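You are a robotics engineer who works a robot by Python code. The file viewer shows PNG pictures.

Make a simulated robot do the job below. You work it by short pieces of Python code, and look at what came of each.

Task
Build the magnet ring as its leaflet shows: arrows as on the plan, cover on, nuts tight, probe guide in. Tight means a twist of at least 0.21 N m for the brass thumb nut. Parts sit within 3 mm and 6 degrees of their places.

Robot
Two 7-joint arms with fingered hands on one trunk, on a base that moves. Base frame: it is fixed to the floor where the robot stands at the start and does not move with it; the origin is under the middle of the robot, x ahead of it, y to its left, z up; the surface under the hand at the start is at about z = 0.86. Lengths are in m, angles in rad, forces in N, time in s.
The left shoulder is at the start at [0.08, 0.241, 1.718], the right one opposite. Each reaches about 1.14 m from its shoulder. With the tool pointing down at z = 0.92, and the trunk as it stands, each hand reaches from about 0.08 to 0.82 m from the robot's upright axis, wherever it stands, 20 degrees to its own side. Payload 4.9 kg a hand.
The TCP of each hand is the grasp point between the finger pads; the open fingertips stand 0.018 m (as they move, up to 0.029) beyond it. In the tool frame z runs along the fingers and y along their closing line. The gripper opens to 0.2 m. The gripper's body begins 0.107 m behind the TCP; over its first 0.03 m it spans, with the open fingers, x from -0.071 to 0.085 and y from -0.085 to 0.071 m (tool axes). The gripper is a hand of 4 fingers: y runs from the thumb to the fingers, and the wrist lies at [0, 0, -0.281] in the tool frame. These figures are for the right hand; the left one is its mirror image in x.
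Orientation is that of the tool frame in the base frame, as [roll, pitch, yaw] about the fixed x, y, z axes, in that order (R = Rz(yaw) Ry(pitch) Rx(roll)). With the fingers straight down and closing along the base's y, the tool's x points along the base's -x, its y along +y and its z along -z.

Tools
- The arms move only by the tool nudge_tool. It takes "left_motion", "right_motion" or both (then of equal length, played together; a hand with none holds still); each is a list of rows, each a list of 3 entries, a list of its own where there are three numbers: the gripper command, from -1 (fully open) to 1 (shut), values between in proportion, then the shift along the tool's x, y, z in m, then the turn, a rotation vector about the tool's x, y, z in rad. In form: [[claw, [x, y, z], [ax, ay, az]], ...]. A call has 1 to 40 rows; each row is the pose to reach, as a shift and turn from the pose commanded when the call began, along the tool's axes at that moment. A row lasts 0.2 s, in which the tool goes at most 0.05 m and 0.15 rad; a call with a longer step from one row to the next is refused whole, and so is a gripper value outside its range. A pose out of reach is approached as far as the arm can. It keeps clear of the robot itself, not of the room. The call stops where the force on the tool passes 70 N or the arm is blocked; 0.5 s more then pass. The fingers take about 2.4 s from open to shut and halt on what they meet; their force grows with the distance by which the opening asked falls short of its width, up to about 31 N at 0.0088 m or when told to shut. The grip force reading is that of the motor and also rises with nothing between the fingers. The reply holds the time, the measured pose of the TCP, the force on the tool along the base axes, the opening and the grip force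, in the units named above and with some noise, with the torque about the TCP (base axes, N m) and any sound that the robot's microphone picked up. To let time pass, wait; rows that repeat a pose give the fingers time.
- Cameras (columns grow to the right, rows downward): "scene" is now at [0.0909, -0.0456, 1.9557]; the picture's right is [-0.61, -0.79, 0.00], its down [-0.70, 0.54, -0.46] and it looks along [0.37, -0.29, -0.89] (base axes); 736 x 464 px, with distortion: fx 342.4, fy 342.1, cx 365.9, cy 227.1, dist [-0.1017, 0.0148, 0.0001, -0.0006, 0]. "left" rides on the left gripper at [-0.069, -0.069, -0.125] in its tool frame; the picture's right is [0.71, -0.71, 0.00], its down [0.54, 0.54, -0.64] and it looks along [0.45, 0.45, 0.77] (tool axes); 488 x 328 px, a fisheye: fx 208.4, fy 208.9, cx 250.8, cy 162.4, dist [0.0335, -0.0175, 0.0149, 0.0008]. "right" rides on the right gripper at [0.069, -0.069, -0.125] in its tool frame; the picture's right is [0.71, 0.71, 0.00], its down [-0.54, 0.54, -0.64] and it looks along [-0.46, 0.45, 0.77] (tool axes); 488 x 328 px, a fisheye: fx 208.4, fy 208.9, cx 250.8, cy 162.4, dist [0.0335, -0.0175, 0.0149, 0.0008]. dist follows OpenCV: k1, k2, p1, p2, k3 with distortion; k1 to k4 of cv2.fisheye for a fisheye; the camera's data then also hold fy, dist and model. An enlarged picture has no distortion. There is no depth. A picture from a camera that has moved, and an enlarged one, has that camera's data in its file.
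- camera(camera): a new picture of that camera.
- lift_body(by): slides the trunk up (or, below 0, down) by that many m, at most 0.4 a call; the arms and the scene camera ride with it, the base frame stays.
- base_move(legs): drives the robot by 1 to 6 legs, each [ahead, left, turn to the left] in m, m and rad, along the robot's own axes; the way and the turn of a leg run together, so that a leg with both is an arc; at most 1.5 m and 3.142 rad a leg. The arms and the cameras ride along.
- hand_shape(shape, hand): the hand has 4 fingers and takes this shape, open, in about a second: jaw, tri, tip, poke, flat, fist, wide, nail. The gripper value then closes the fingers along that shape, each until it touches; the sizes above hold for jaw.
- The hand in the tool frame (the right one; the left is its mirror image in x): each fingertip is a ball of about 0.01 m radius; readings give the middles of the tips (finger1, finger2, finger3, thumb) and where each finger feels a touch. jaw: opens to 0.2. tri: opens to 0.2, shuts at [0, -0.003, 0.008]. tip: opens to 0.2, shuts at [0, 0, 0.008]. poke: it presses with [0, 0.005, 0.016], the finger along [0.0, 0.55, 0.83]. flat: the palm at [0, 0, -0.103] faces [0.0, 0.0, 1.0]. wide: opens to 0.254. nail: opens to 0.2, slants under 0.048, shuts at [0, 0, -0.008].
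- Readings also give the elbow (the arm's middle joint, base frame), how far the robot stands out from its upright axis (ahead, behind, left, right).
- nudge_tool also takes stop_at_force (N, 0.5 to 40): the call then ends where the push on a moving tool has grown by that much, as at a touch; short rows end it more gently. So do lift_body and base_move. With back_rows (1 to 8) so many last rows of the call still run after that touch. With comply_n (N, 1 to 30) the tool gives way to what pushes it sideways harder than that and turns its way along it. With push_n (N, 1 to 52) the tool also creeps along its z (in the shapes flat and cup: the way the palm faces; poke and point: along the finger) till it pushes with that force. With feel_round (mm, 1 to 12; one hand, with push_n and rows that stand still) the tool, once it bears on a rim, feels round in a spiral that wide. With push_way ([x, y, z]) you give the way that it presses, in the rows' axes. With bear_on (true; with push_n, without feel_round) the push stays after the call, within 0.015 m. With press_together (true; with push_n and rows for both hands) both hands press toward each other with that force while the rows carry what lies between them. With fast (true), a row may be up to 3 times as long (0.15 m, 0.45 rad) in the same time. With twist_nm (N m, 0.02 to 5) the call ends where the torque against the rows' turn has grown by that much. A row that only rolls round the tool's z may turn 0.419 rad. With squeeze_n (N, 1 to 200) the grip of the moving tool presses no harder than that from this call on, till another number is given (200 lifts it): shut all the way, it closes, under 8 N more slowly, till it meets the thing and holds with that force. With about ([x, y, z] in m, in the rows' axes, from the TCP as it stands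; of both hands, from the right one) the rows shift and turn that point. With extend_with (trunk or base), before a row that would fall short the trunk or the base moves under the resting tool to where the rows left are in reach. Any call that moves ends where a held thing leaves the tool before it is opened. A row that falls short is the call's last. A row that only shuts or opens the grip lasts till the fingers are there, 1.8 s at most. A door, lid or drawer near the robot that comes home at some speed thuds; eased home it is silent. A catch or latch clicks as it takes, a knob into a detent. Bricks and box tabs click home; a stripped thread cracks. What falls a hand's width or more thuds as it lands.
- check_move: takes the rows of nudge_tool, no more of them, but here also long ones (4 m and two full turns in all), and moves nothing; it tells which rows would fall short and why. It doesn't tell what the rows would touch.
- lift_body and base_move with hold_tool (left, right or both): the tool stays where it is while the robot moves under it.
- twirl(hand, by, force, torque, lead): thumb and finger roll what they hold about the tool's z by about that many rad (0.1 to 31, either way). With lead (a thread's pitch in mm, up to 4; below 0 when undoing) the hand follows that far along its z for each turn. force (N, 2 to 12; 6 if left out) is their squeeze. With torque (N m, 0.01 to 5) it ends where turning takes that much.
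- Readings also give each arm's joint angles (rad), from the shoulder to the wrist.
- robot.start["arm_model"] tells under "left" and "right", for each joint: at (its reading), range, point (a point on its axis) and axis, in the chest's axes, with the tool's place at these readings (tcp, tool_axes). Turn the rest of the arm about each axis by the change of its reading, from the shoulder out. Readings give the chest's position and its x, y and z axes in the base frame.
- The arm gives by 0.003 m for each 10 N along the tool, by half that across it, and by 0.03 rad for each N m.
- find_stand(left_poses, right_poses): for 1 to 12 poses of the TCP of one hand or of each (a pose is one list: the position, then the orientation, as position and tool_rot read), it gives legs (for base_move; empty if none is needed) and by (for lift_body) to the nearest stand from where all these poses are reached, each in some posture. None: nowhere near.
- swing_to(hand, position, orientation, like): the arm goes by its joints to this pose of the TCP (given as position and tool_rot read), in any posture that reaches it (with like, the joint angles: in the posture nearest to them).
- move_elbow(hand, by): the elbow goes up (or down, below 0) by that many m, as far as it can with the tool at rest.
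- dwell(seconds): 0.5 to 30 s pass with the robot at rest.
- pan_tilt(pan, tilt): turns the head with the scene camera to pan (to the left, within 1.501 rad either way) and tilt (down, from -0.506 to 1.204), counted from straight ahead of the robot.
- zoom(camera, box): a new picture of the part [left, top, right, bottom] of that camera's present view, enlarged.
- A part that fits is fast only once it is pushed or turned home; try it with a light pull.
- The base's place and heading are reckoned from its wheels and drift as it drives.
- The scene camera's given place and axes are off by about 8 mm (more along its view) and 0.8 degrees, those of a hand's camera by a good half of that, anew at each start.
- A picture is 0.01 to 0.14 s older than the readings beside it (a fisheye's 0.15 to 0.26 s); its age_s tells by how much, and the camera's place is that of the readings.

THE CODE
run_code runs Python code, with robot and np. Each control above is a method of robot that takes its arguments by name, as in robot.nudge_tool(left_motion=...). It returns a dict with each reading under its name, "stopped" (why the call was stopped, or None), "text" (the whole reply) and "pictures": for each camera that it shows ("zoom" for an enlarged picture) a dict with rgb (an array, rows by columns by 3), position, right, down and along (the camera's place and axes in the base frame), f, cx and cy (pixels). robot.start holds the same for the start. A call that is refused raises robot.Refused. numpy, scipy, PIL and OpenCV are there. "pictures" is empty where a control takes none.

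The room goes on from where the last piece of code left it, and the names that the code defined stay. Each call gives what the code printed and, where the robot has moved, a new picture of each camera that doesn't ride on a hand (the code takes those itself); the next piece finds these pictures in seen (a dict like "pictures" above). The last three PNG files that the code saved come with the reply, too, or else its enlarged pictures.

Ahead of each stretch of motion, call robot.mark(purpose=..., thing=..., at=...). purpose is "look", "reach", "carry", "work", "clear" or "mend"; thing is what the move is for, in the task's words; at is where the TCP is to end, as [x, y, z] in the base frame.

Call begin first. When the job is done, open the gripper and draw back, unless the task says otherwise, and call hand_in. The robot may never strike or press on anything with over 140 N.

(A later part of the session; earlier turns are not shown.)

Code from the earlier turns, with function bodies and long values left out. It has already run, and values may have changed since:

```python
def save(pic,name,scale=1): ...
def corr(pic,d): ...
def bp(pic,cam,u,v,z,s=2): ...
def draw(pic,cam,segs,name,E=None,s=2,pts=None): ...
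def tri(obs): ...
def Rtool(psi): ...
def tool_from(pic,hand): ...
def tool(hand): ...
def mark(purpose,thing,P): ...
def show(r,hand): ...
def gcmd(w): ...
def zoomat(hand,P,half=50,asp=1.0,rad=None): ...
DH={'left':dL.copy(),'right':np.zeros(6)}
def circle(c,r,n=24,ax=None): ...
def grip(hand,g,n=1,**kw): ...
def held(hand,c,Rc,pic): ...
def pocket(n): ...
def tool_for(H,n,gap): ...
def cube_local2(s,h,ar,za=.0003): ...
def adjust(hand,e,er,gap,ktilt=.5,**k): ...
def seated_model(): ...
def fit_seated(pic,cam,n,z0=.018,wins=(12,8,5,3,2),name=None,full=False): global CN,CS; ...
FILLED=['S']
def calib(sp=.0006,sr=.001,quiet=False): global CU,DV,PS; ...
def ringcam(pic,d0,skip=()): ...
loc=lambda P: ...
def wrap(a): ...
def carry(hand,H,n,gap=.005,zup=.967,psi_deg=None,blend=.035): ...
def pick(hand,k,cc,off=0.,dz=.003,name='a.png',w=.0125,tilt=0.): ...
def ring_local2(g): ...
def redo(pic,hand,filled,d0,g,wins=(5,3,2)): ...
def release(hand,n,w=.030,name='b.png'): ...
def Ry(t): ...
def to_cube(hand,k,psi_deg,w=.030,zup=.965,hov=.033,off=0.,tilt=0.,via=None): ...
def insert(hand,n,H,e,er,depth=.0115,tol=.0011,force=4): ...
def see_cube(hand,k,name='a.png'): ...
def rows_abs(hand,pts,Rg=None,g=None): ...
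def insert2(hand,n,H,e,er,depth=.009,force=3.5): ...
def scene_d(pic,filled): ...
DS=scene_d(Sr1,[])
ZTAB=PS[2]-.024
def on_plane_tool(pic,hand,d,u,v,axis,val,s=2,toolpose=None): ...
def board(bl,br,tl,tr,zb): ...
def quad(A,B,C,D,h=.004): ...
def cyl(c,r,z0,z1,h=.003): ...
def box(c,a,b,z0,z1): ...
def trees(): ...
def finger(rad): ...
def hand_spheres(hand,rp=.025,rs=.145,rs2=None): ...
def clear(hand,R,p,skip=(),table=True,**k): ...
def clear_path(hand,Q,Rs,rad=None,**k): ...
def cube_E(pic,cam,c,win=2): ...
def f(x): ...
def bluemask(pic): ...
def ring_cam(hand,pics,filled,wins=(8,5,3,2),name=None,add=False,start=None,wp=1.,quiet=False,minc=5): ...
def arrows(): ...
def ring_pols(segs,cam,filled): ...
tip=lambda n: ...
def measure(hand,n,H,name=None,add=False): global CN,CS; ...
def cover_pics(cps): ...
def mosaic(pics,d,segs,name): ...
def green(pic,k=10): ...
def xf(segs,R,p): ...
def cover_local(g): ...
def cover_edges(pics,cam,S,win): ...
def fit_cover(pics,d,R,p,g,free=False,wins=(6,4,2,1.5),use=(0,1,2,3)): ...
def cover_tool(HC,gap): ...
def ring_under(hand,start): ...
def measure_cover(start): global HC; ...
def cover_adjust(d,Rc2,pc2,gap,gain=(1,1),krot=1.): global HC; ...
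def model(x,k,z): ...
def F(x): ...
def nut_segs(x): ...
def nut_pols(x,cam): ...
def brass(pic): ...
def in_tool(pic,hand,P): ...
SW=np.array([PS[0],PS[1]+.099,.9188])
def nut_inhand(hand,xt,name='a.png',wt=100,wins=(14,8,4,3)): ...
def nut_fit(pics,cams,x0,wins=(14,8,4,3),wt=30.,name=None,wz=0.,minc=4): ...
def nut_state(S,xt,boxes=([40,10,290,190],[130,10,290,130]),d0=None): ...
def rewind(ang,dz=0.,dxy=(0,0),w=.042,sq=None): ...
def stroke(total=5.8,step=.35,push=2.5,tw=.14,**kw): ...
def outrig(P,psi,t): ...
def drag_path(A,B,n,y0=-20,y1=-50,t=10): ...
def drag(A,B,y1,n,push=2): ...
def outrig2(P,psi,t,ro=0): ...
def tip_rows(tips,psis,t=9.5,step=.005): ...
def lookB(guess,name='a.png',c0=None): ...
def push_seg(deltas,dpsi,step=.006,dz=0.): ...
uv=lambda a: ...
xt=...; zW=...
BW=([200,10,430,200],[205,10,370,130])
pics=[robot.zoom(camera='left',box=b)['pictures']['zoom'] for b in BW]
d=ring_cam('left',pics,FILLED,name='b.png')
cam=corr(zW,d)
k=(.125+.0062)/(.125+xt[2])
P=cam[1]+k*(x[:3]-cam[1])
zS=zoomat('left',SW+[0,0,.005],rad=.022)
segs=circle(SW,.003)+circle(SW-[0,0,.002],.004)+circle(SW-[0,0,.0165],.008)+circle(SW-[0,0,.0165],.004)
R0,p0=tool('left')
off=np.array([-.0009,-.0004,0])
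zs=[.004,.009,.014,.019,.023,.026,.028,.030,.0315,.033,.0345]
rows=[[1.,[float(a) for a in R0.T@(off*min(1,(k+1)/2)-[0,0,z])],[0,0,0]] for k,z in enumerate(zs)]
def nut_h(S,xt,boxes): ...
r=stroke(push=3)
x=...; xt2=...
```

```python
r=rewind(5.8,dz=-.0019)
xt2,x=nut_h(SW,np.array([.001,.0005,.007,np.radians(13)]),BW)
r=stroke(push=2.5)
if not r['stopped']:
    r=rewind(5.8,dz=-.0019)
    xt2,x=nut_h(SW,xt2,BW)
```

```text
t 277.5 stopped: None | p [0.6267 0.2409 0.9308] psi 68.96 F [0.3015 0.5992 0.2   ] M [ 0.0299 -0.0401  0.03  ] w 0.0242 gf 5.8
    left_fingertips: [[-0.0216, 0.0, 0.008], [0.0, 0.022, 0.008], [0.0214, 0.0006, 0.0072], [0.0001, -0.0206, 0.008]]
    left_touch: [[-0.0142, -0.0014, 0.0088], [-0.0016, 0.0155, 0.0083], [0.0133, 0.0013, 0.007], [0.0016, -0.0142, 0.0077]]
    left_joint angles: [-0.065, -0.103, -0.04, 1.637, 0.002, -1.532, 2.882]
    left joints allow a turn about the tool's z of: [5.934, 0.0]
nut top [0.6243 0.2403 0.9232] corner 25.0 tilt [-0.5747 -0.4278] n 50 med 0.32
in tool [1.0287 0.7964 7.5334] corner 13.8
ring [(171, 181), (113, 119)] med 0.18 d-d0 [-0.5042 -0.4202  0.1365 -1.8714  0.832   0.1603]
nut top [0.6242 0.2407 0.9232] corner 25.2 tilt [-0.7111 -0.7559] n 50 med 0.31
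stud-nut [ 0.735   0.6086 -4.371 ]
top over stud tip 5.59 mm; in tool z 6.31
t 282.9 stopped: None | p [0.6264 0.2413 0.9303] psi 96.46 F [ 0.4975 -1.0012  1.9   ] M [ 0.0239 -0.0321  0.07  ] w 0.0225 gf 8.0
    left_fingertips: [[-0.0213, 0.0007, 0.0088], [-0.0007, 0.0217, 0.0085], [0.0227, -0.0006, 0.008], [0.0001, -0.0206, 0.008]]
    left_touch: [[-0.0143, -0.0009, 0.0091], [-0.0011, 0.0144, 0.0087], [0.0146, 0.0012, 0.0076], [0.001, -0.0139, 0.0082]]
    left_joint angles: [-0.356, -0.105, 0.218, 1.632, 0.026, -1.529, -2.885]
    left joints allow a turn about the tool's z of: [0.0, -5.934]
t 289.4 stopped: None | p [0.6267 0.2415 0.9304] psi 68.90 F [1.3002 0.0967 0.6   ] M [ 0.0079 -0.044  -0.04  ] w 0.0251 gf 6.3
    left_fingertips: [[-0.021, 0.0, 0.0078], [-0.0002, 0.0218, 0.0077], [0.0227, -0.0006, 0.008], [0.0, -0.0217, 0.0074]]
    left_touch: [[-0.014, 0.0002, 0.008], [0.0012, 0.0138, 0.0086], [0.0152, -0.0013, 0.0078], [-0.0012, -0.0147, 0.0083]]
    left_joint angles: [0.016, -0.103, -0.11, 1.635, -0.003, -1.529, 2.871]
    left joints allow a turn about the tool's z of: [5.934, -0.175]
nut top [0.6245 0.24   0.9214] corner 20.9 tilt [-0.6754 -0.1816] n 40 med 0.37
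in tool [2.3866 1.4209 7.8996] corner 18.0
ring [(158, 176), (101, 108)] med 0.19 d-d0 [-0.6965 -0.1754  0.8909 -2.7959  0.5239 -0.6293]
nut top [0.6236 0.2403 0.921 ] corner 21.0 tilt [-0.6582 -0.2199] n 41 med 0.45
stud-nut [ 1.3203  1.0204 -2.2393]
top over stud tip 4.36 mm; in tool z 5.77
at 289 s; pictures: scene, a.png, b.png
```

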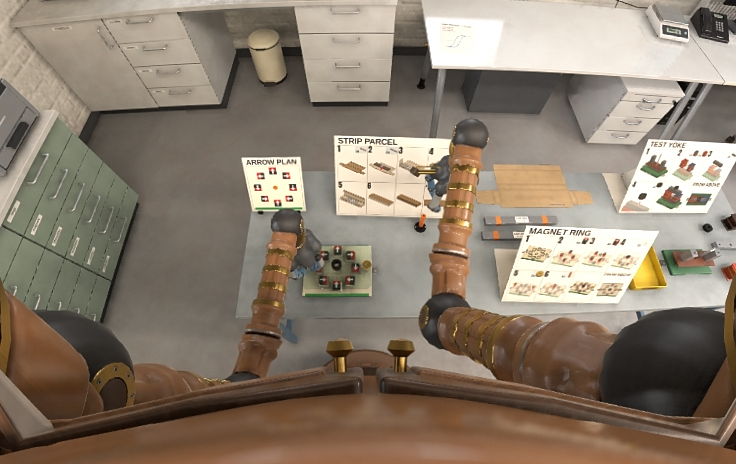

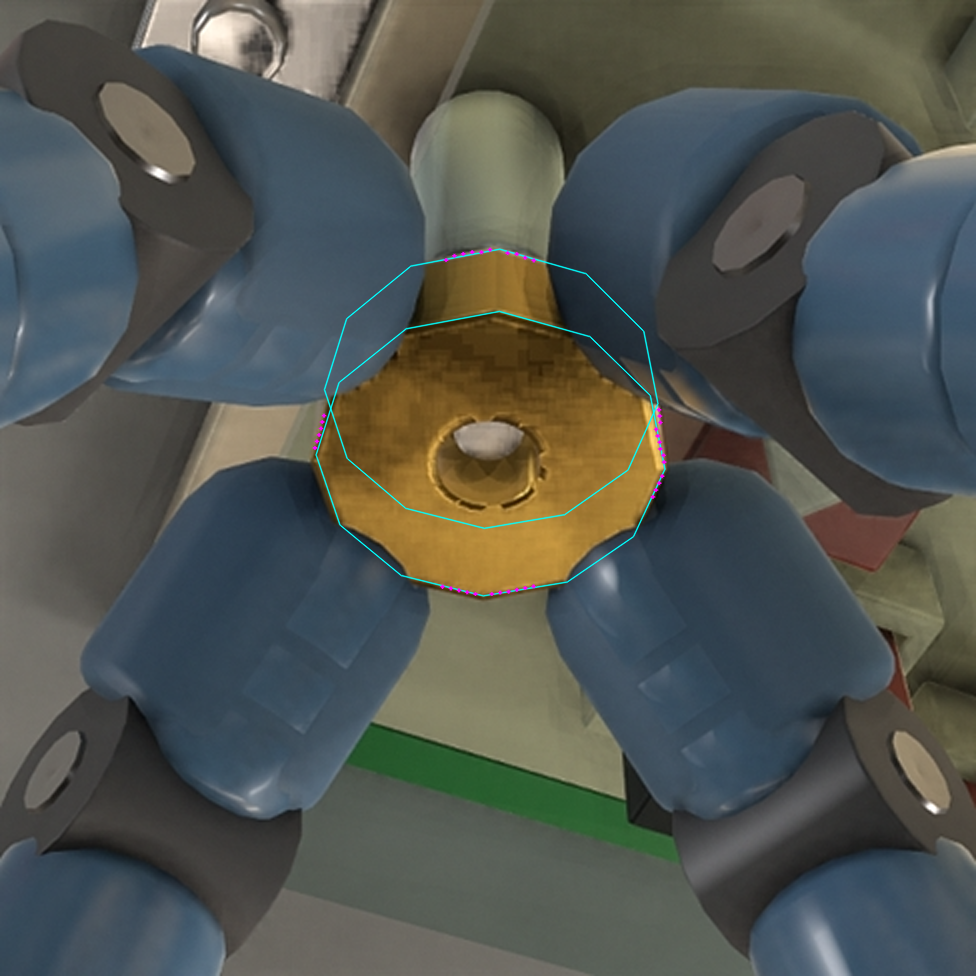

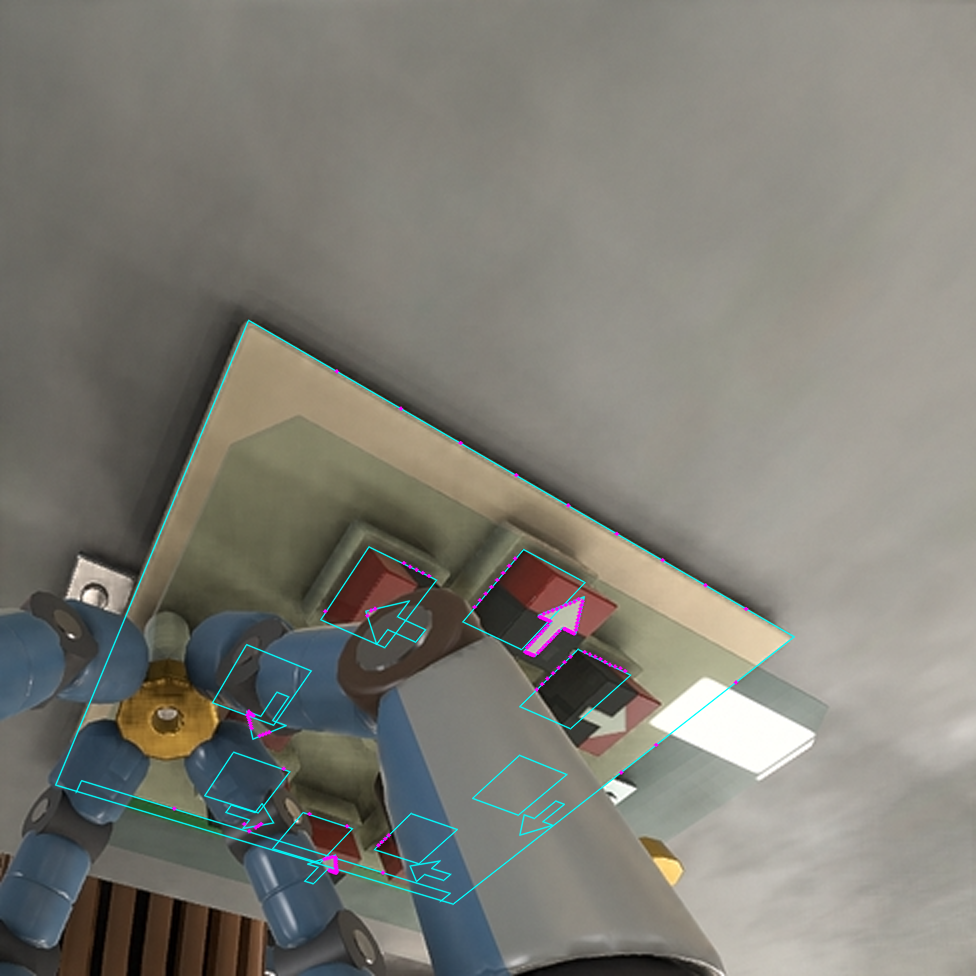

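```python
r=stroke(push=2)
if not r['stopped']:
    r=rewind(5.8,dz=-.0019)
    xt2,x=nut_h(SW,np.array([.0015,.001,.0075,np.radians(15)]),BW)
```

```text
t 294.6 stopped: None | p [0.6266 0.2411 0.9276] psi 96.69 F [0.7404 0.1781 1.1   ] M [ 0.0459 -0.0281  0.02  ] w 0.0255 gf 8.0
    left_fingertips: [[-0.0211, -0.0017, 0.0074], [-0.0017, 0.0226, 0.0072], [0.0224, 0.0, 0.0073], [-0.0005, -0.0213, 0.0076]]
    left_touch: [[-0.0142, 0.0004, 0.0064], [0.0001, 0.0146, 0.0066], [0.0141, -0.0007, 0.0065], [-0.0005, -0.0143, 0.0082]]
    left_joint angles: [-0.291, -0.099, 0.162, 1.625, 0.021, -1.529, -2.89]
    left joints allow a turn about the tool's z of: [0.0, -5.934]
t 301.3 stopped: None | p [0.6258 0.242  0.9297] psi 68.85 F [-0.8015 -0.598   0.5   ] M [-0.0519  0.0361  0.03  ] w 0.0277 gf 7.9
    left_fingertips: [[-0.0219, 0.0, 0.0061], [-0.0004, 0.0219, 0.0083], [0.0224, -0.0001, 0.0074], [0.0008, -0.0231, 0.0084]]
    left_touch: [[-0.0141, -0.0007, 0.0074], [-0.0006, 0.0136, 0.008], [0.0149, 0.0, 0.0073], [0.0011, -0.0145, 0.0077]]
    left_joint angles: [0.061, -0.105, -0.15, 1.632, -0.007, -1.527, 2.864]
    left joints allow a turn about the tool's z of: [5.934, -0.175]
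nut top [0.6237 0.2407 0.9202] corner 21.1 tilt [-0.3949 -0.3337] n 44 med 0.31
in tool [2.2234 0.6043 8.0195] corner 17.8
ring [(173, 183), (102, 111)] med 0.21 d-d0 [ 0.2418 -0.2958  0.6164 -1.6656  0.9498  1.6985]
nut top [0.6236 0.2402 0.92  ] corner 21.2 tilt [-0.4054 -0.7417] n 44 med 0.29
stud-nut [ 1.313   1.0626 -1.2014]
top over stud tip 3.36 mm; in tool z 5.85
at 301 s; pictures: scene, a.png, b.png
```

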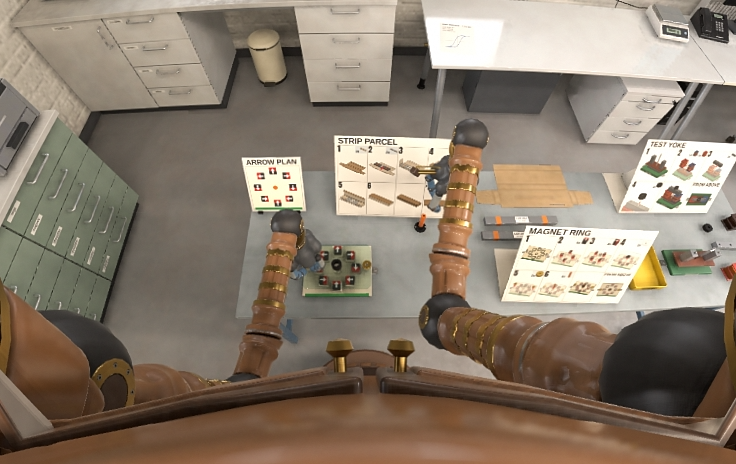

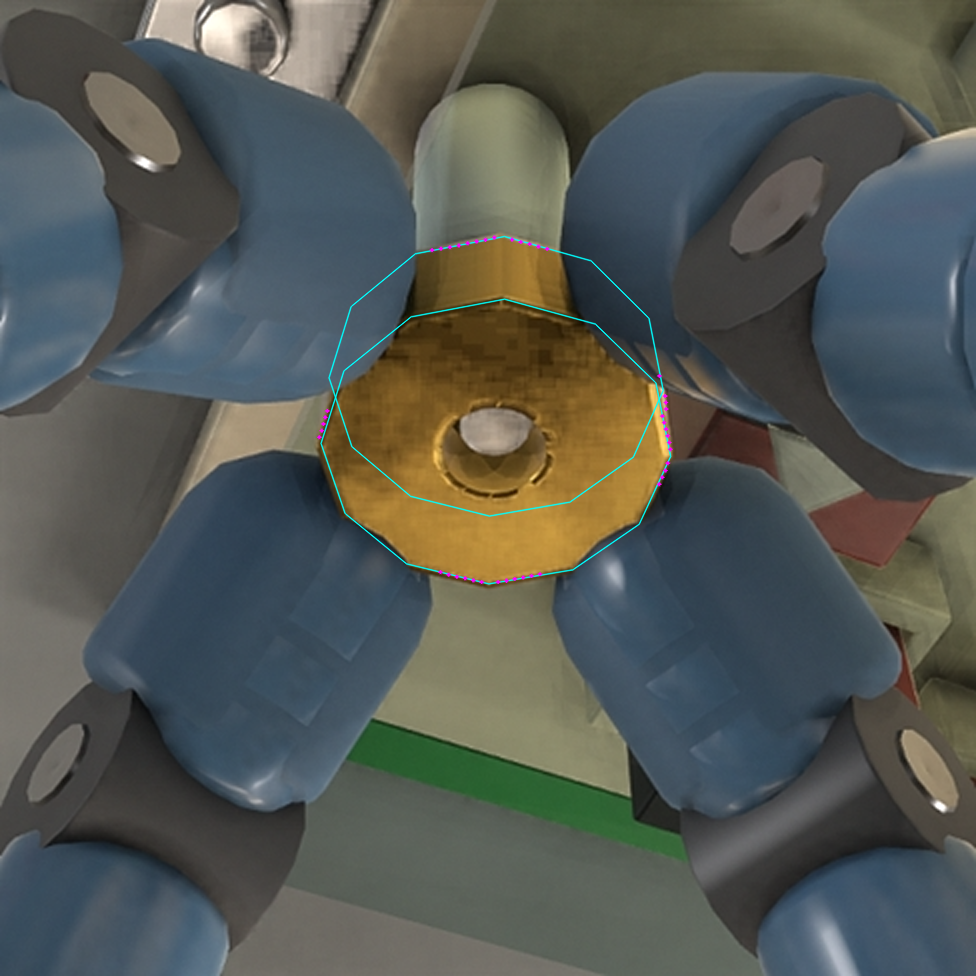

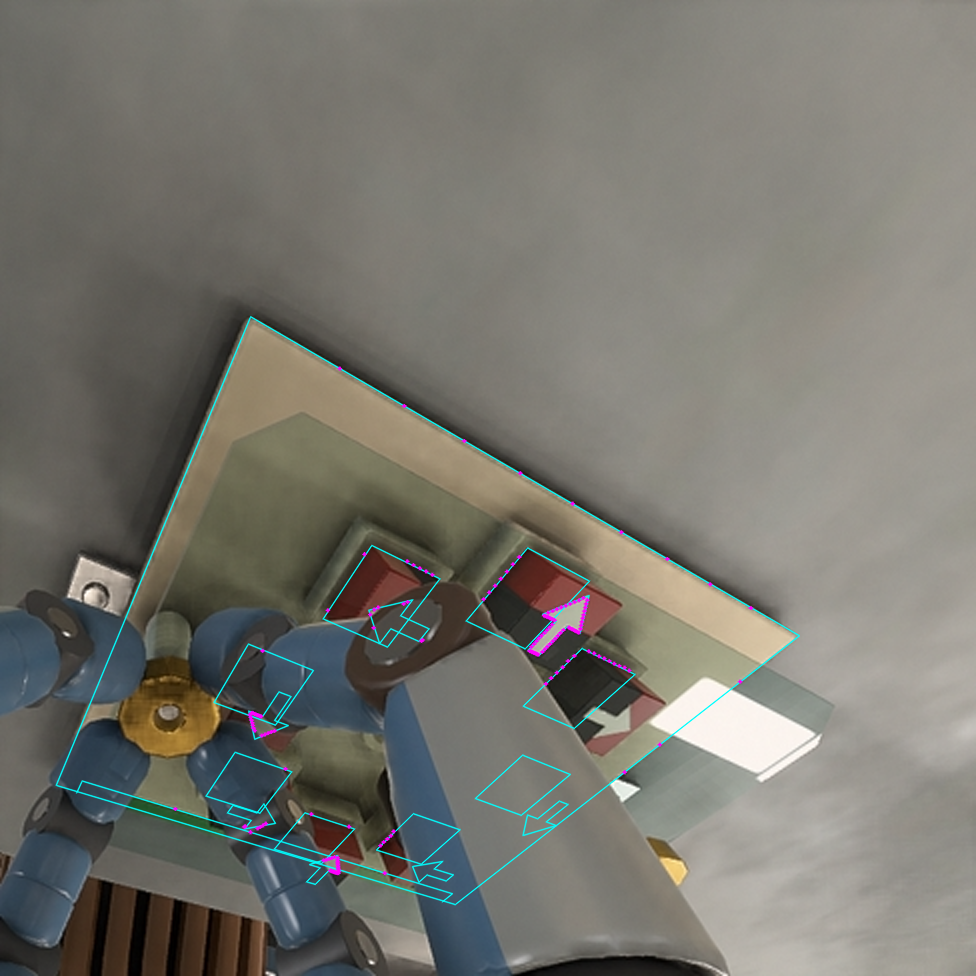

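```python
r=stroke(push=2,step=.3,tw=.13)
if not r['stopped']:
    r=rewind(5.8,dz=-.0026)
    xt2,x=nut_h(SW,np.array([.0015,.001,.008,np.radians(15)]),BW)
```

```text
t 306.6 stopped: None | p [0.6263 0.2421 0.9265] psi 96.41 F [-3.0789  0.4477  1.2   ] M [0.0341 0.0379 0.03  ] w 0.0278 gf 8.0
    left_fingertips: [[-0.0227, 0.0011, 0.0069], [-0.0004, 0.0219, 0.0083], [0.022, 0.0008, 0.007], [0.0, -0.0219, 0.0076]]
    left_touch: [[-0.0148, -0.001, 0.0063], [-0.0015, 0.0144, 0.0083], [0.015, 0.0012, 0.007], [0.0004, -0.0147, 0.0074]]
    left_joint angles: [-0.25, -0.098, 0.126, 1.621, 0.021, -1.529, -2.901]
    left joints allow a turn about the tool's z of: [0.0, -5.934]
t 312.7 stopped: None | p [0.6273 0.241  0.9289] psi 68.85 F [ 0.1603  0.1196 -1.    ] M [-0.02  0.01  0.01] w 0.0237 gf 5.6
    left_fingertips: [[-0.0212, 0.0002, 0.0075], [-0.0004, 0.0219, 0.0083], [0.0212, 0.0005, 0.0082], [0.0005, -0.0209, 0.0083]]
    left_touch: [[-0.0139, -0.0003, 0.0071], [-0.0004, 0.0137, 0.0077], [0.0139, 0.0003, 0.0082], [0.0002, -0.0123, 0.009]]
    left_joint angles: [0.084, -0.103, -0.176, 1.63, -0.016, -1.529, 2.868]
    left joints allow a turn about the tool's z of: [5.934, -0.175]
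nut top [0.6232 0.2396 0.9187] corner 18.8 tilt [0.2741 0.1057] n 40 med 0.19
in tool [ 2.1568  2.0848 10.0289] corner 20.1
ring [(155, 176), (96, 105)] med 0.17 d-d0 [-0.667  -0.8254  0.1914 -1.7334  0.4266  0.0513]
nut top [0.6234 0.2402 0.9184] corner 18.6 tilt [ 0.6271 -0.0119] n 40 med 0.15
stud-nut [1.5829 1.0489 0.3604]
top over stud tip 2.14 mm; in tool z 7.52
at 313 s; pictures: scene, a.png, b.png
```

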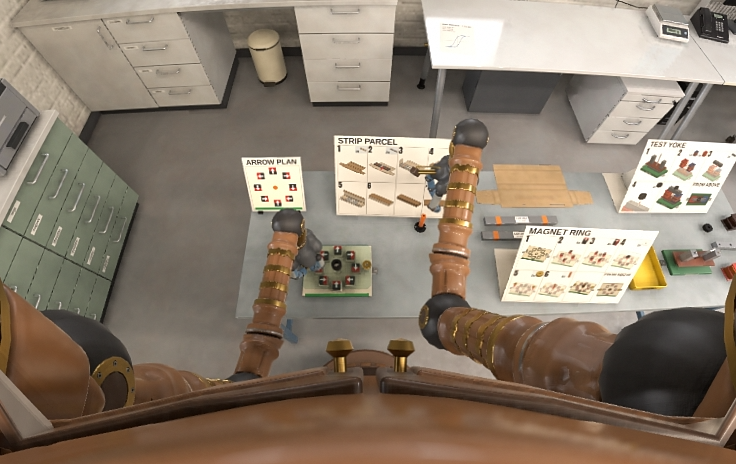

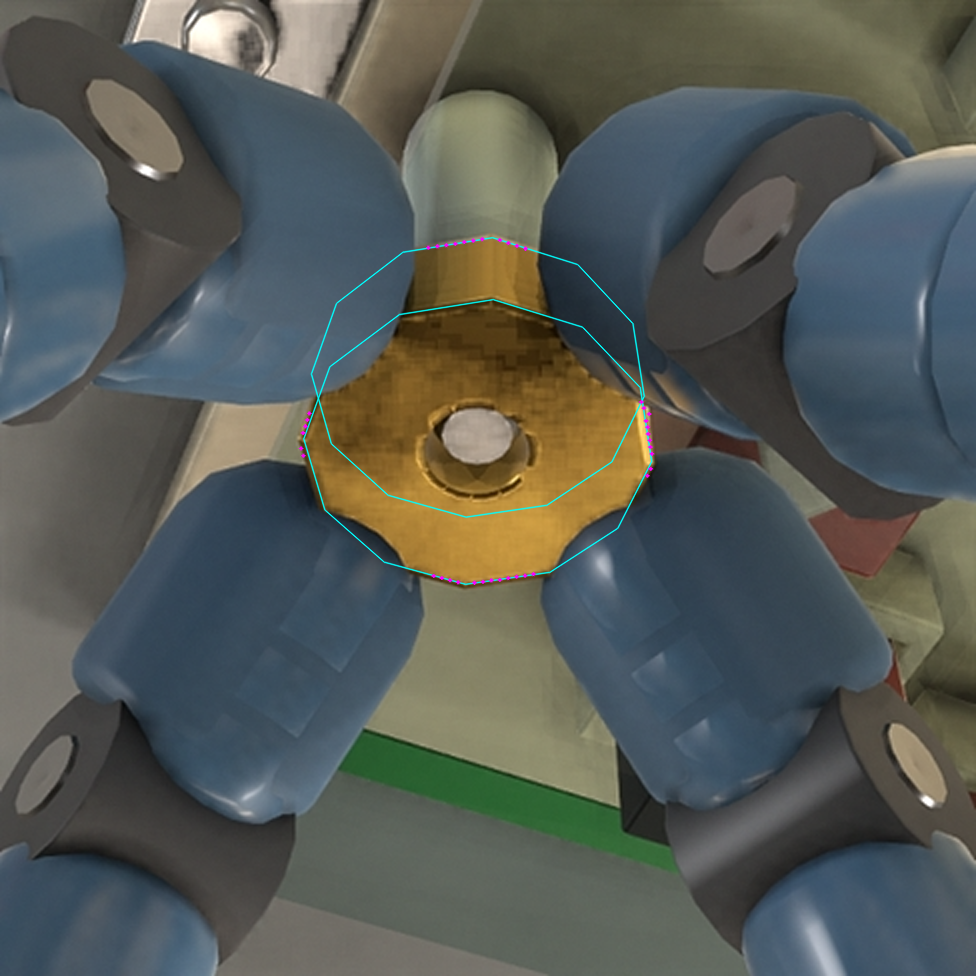

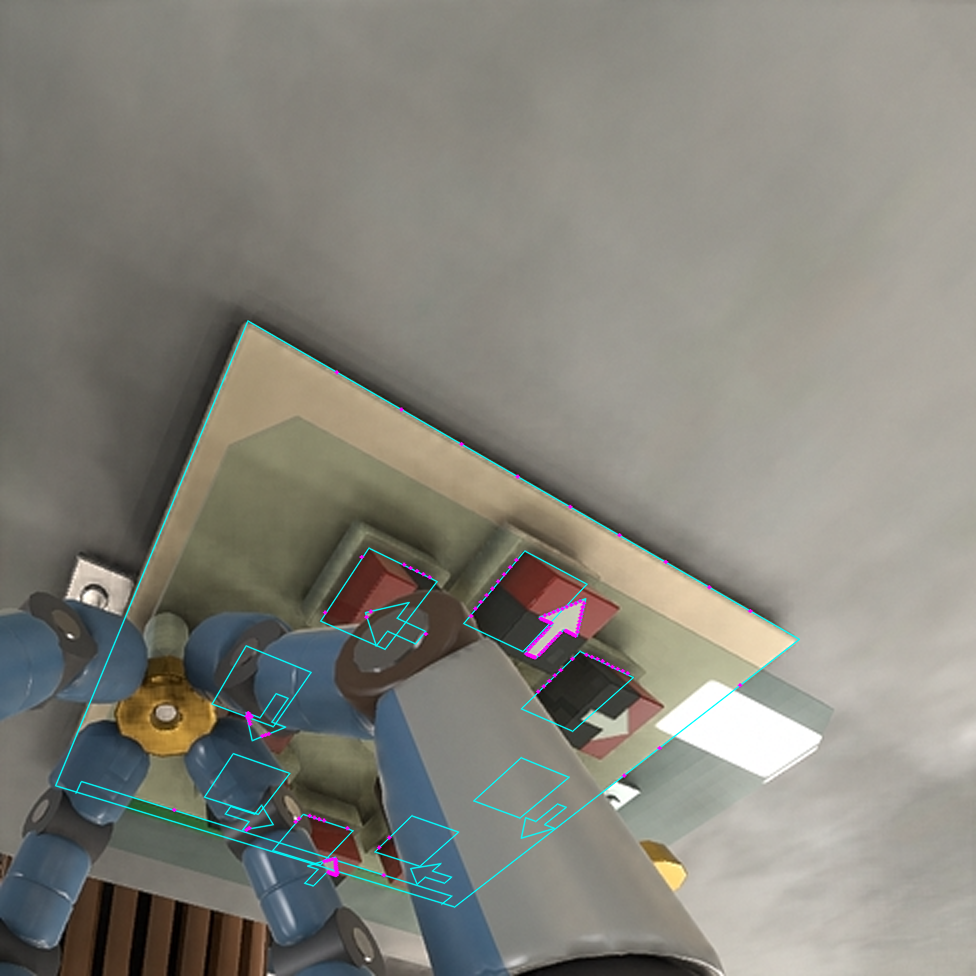

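```python
r=stroke(step=.22,push=2,tw=.13)
if r['stopped']:
    xt2,x0_,z0_=nut_inhand('left',np.array([.0015,.001,.0085,np.radians(10)]),wt=60,name='b.png')
```

```text
t 316.6 stopped: stopped in row 18 (left hand): the torque grew by the amount asked; the commanded pose is now the measured one | p [0.6275 0.2439 0.9283] psi -124.19 F [1.2072 2.897  0.3   ] M [ 0.0379 -0.0341  0.17  ] w 0.0237 gf 7.8
    left_fingertips: [[-0.0214, 0.0009, 0.0081], [0.0004, 0.0219, 0.0084], [0.0198, -0.0018, 0.008], [0.0005, -0.0209, 0.0083]]
    left_touch: [[-0.015, -0.0012, 0.0081], [-0.0001, 0.0141, 0.0084], [0.0132, -0.0002, 0.008], [0.0021, -0.0135, 0.0072]]
    left_joint angles: [-0.099, -0.099, -0.01, 1.627, 0.002, -1.532, -0.483]
    left joints allow a turn about the tool's z of: [2.443, -3.491]
    stopped in row 18 (left hand): the torque grew by the amount asked; the commanded pose is now the measured one
nut top [0.6261 0.2433 0.921 ] corner 15.4 tilt [-0.751   0.9892] n 37 med 0.24
in tool [0.9379 1.1374 7.4353] corner 10.4
at 317 s; pictures: scene, b.png
```

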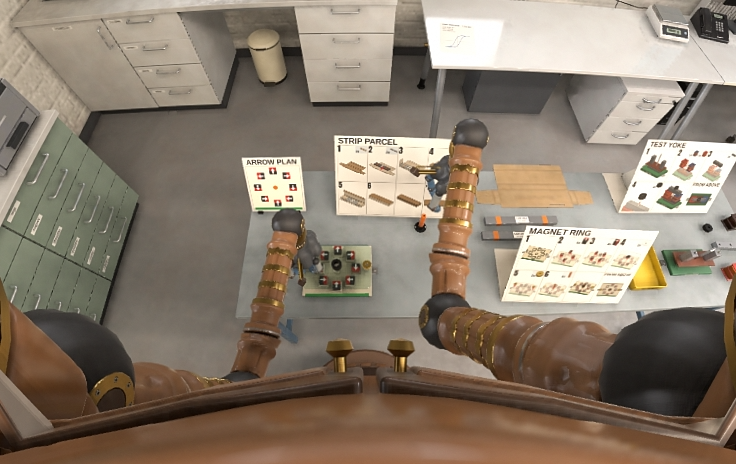

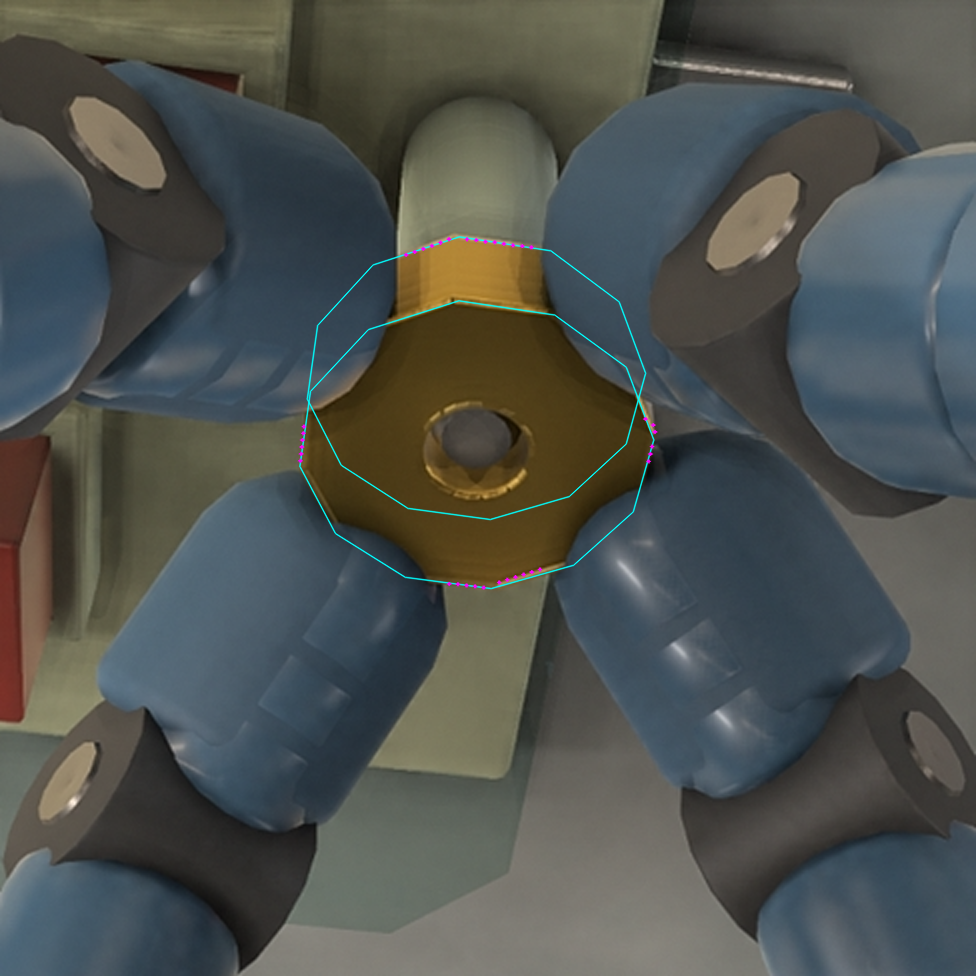

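```python
rows=[[1.,[0,0,0],[0,0,0]]]+[[1.,[0,0,0],[0,0,float(a)]] for a in np.arange(1,21)*.04]
r=robot.nudge_tool(left_motion=rows,squeeze_n=18,twist_nm=.16); show(r,'left')
xt3,x1_,z1_=nut_inhand('left',xt2,wt=60)
```

```text
t 317.9 stopped: stopped in row 4 (left hand): the torque grew by the amount asked; the commanded pose is now the measured one | p [0.6272 0.2438 0.928 ] psi -127.80 F [-0.201  -0.3995 -0.7   ] M [0.002 0.014 0.38 ] w 0.023 gf 18.3
    left_fingertips: [[-0.0209, 0.0008, 0.0085], [0.0008, 0.0216, 0.0068], [0.0198, -0.0018, 0.008], [0.0005, -0.0209, 0.0083]]
    left_touch: [[-0.0142, 0.0004, 0.0083], [-0.0003, 0.015, 0.0074], [0.0127, -0.0001, 0.0088], [0.0019, -0.0142, 0.0086]]
    left_joint angles: [-0.103, -0.096, -0.007, 1.623, 0.0, -1.534, -0.545]
    left joints allow a turn about the tool's z of: [2.443, -3.491]
    stopped in row 4 (left hand): the torque grew by the amount asked; the commanded pose is now the measured one
nut top [0.6244 0.2423 0.9208] corner 12.3 tilt [-0.4632  1.3144] n 30 med 0.23
in tool [0.3739 0.9507 6.5643] corner 10.0
at 318 s; pictures: scene, a.png
```

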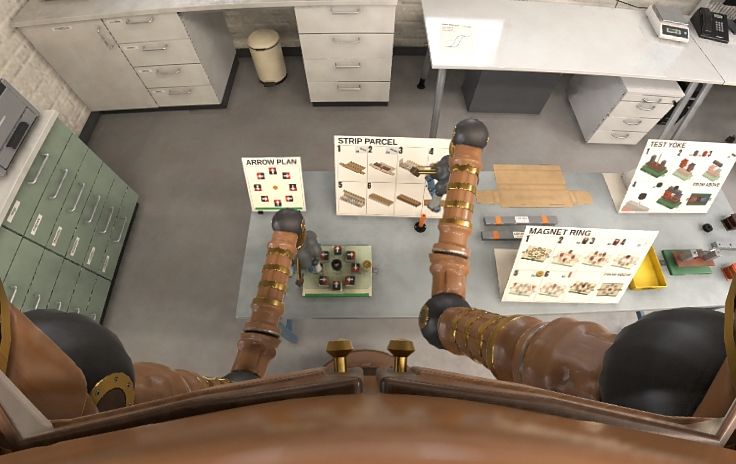

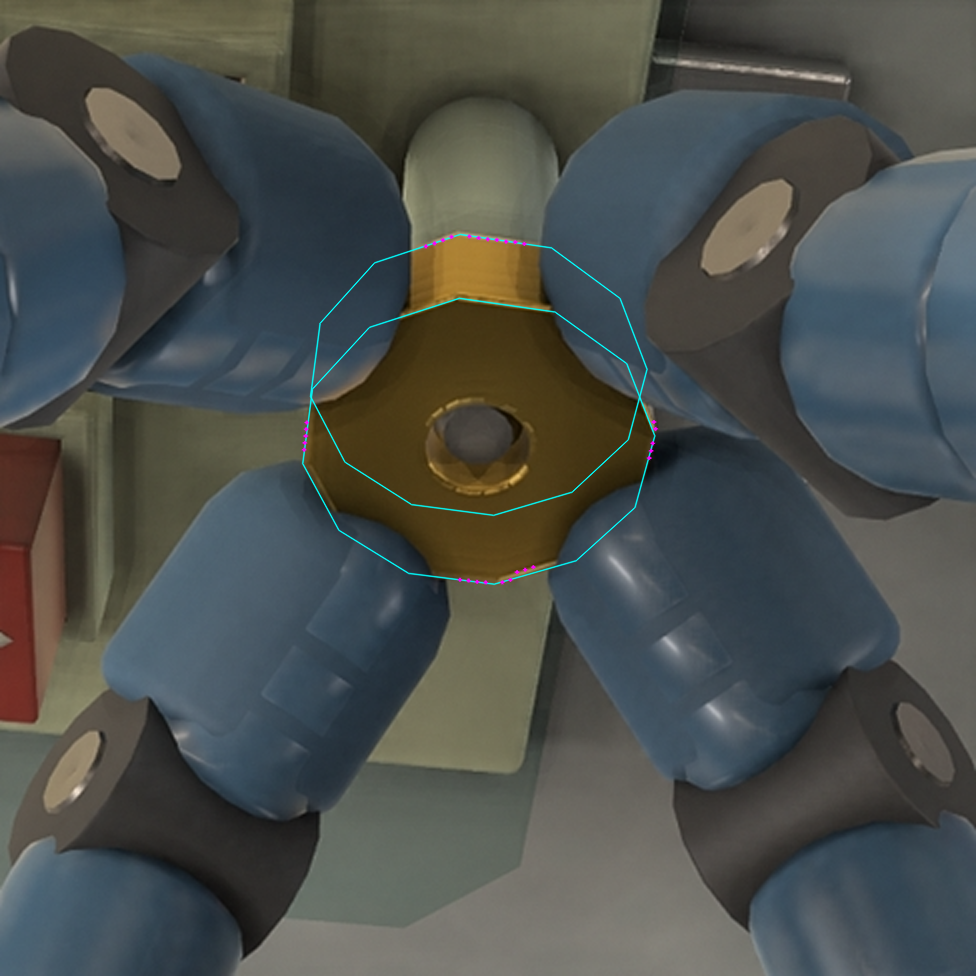

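```python
G0=np.array([.788,-.1526,.952])
zG1=zoomat('right',G0-[0,0,.04],rad=.05); save(zG1,'a.png',2)
zG2=robot.zoom(camera='scene',box=[398,206,446,238])['pictures']['zoom']; save(zG2,'b.png',2)
save(robot.camera(camera='right')['pictures']['right'],'r.png',2)
print(tool('right'))
```

```text
(array([[ 0.7091,  0.7051, -0.0006],
       [ 0.7051, -0.7091,  0.0049],
       [ 0.003 , -0.0039, -1.    ]]), array([ 0.7637, -0.1916,  1.0975]))
at 318 s; pictures: a.png, b.png, r.png
```

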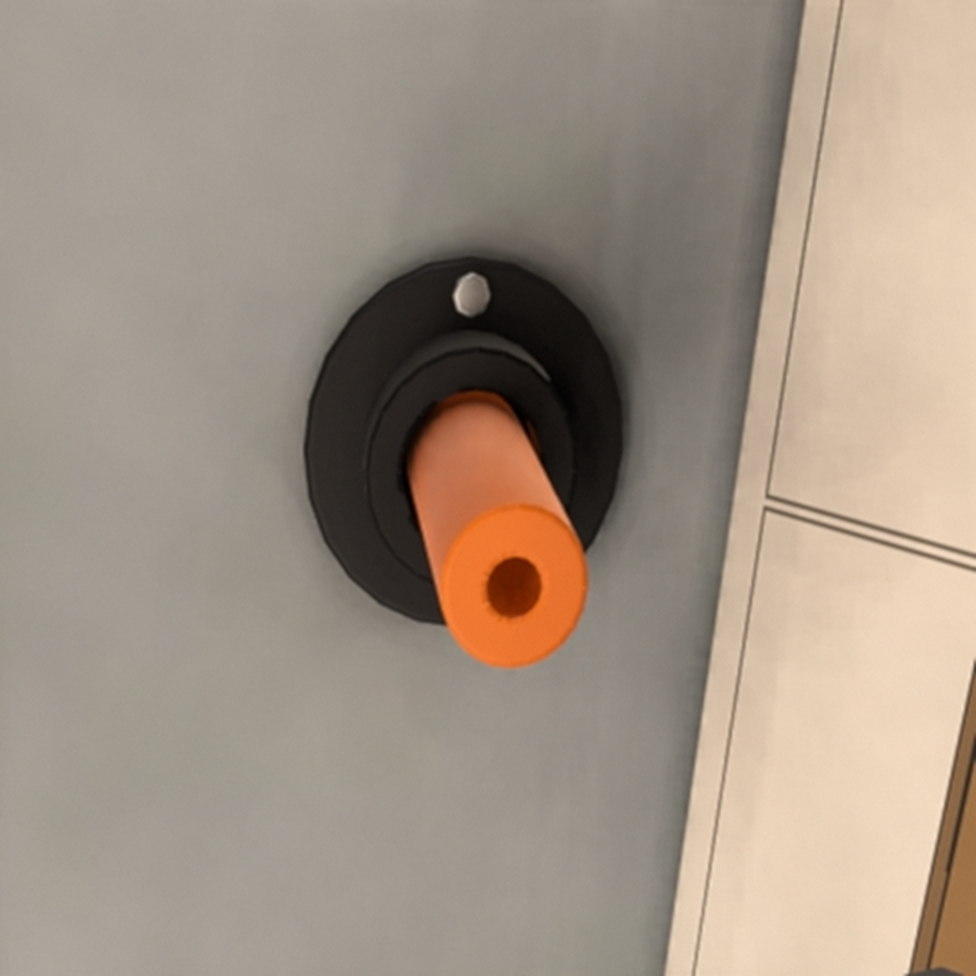

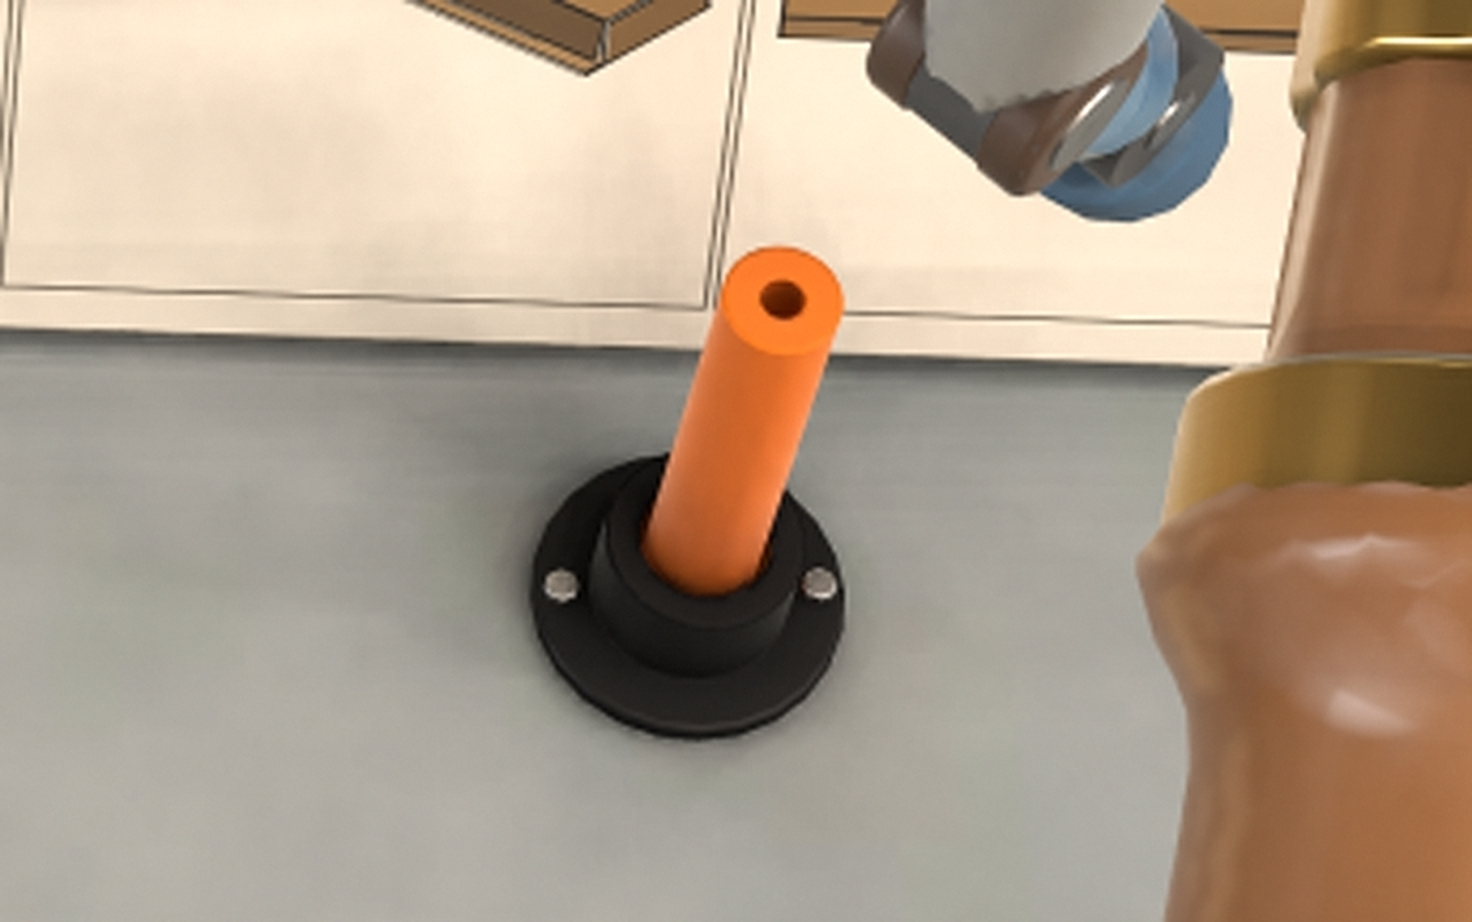

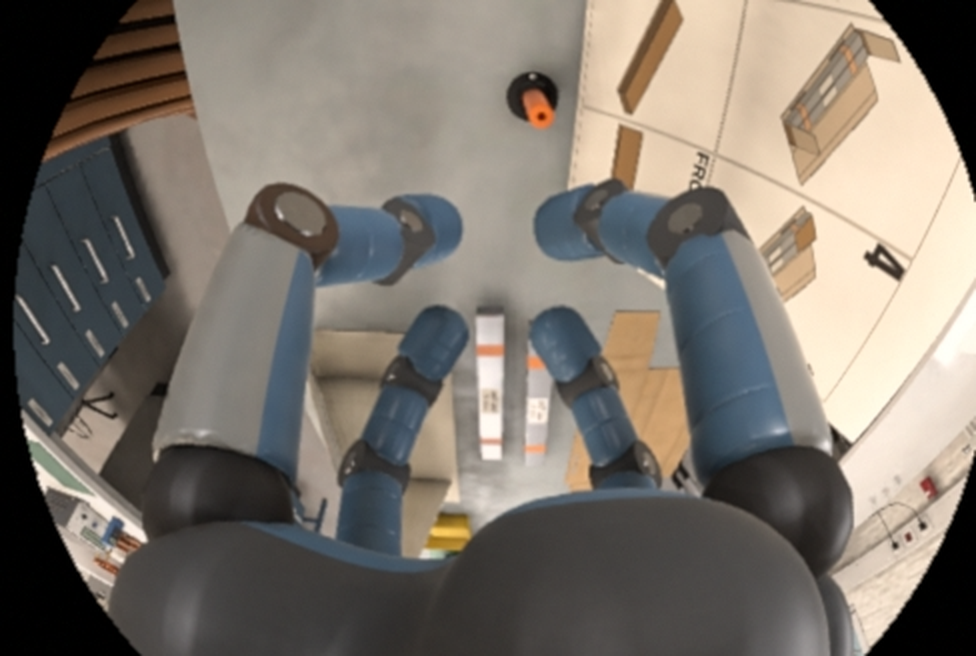

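```python
c1=corr(zG1,DH['right']); c2=corr(zG2,DS)
GT=tri([(zG1,c1,514,586),(zG2,c2,783,299)]); print('top',GT,bp(zG1,c1,514,586,GT[2]),bp(zG2,c2,783,299,GT[2]))
print('dia',np.linalg.norm(bp(zG1,c1,442,590,GT[2])-bp(zG1,c1,587,580,GT[2])),np.linalg.norm(bp(zG2,c2,722,297,GT[2])-bp(zG2,c2,844,303,GT[2])))
SC=tri([(zG1,c1,471,464),(zG2,c2,705,543)]); print('stand top',SC)
print('screw',tri([(zG1,c1,471,294),(zG2,c2,561,585)]), 'flange',bp(zG2,c2,690,590,ZTAB+.003))
segs=circle(GT,.008)+circle(np.r_[GT[:2],SC[2]],.008)+circle(np.r_[GT[:2],SC[2]],.0135)+circle(np.r_[GT[:2],ZTAB+.003],.022)
draw(zG2,c2,segs,'b.png'); draw(zG1,c1,segs,'a.png')
for psi in (-135,-180,-90):
    print(psi,{k:(round(v[0]*1e3),v[1]) for k,v in clear('right',Rtool(np.radians(psi)),np.r_[GT[:2],GT[2]-.004],rp=.03,rs=.03,skip=('guide',)).items() if v[0]<.08})
```

```text
top [ 0.7913 -0.1545  0.9447] [ 0.7913 -0.1549  0.9447] [ 0.7913 -0.154   0.9447]
dia 0.015792998534167036 0.016026101860130954
stand top [ 0.7913 -0.1541  0.8739]
screw [ 0.7913 -0.1362  0.8611] flange [ 0.7901 -0.1536  0.8618]
-135 {'strip': (39, 'f2'), 'table': (62, 'f2')}
-180 {'strip': (28, 's+'), 'table': (62, 'f2')}
-90 {'strip': (28, 'f2'), 'table': (62, 'f2')}
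at 318 s; pictures: b.png, a.png
```

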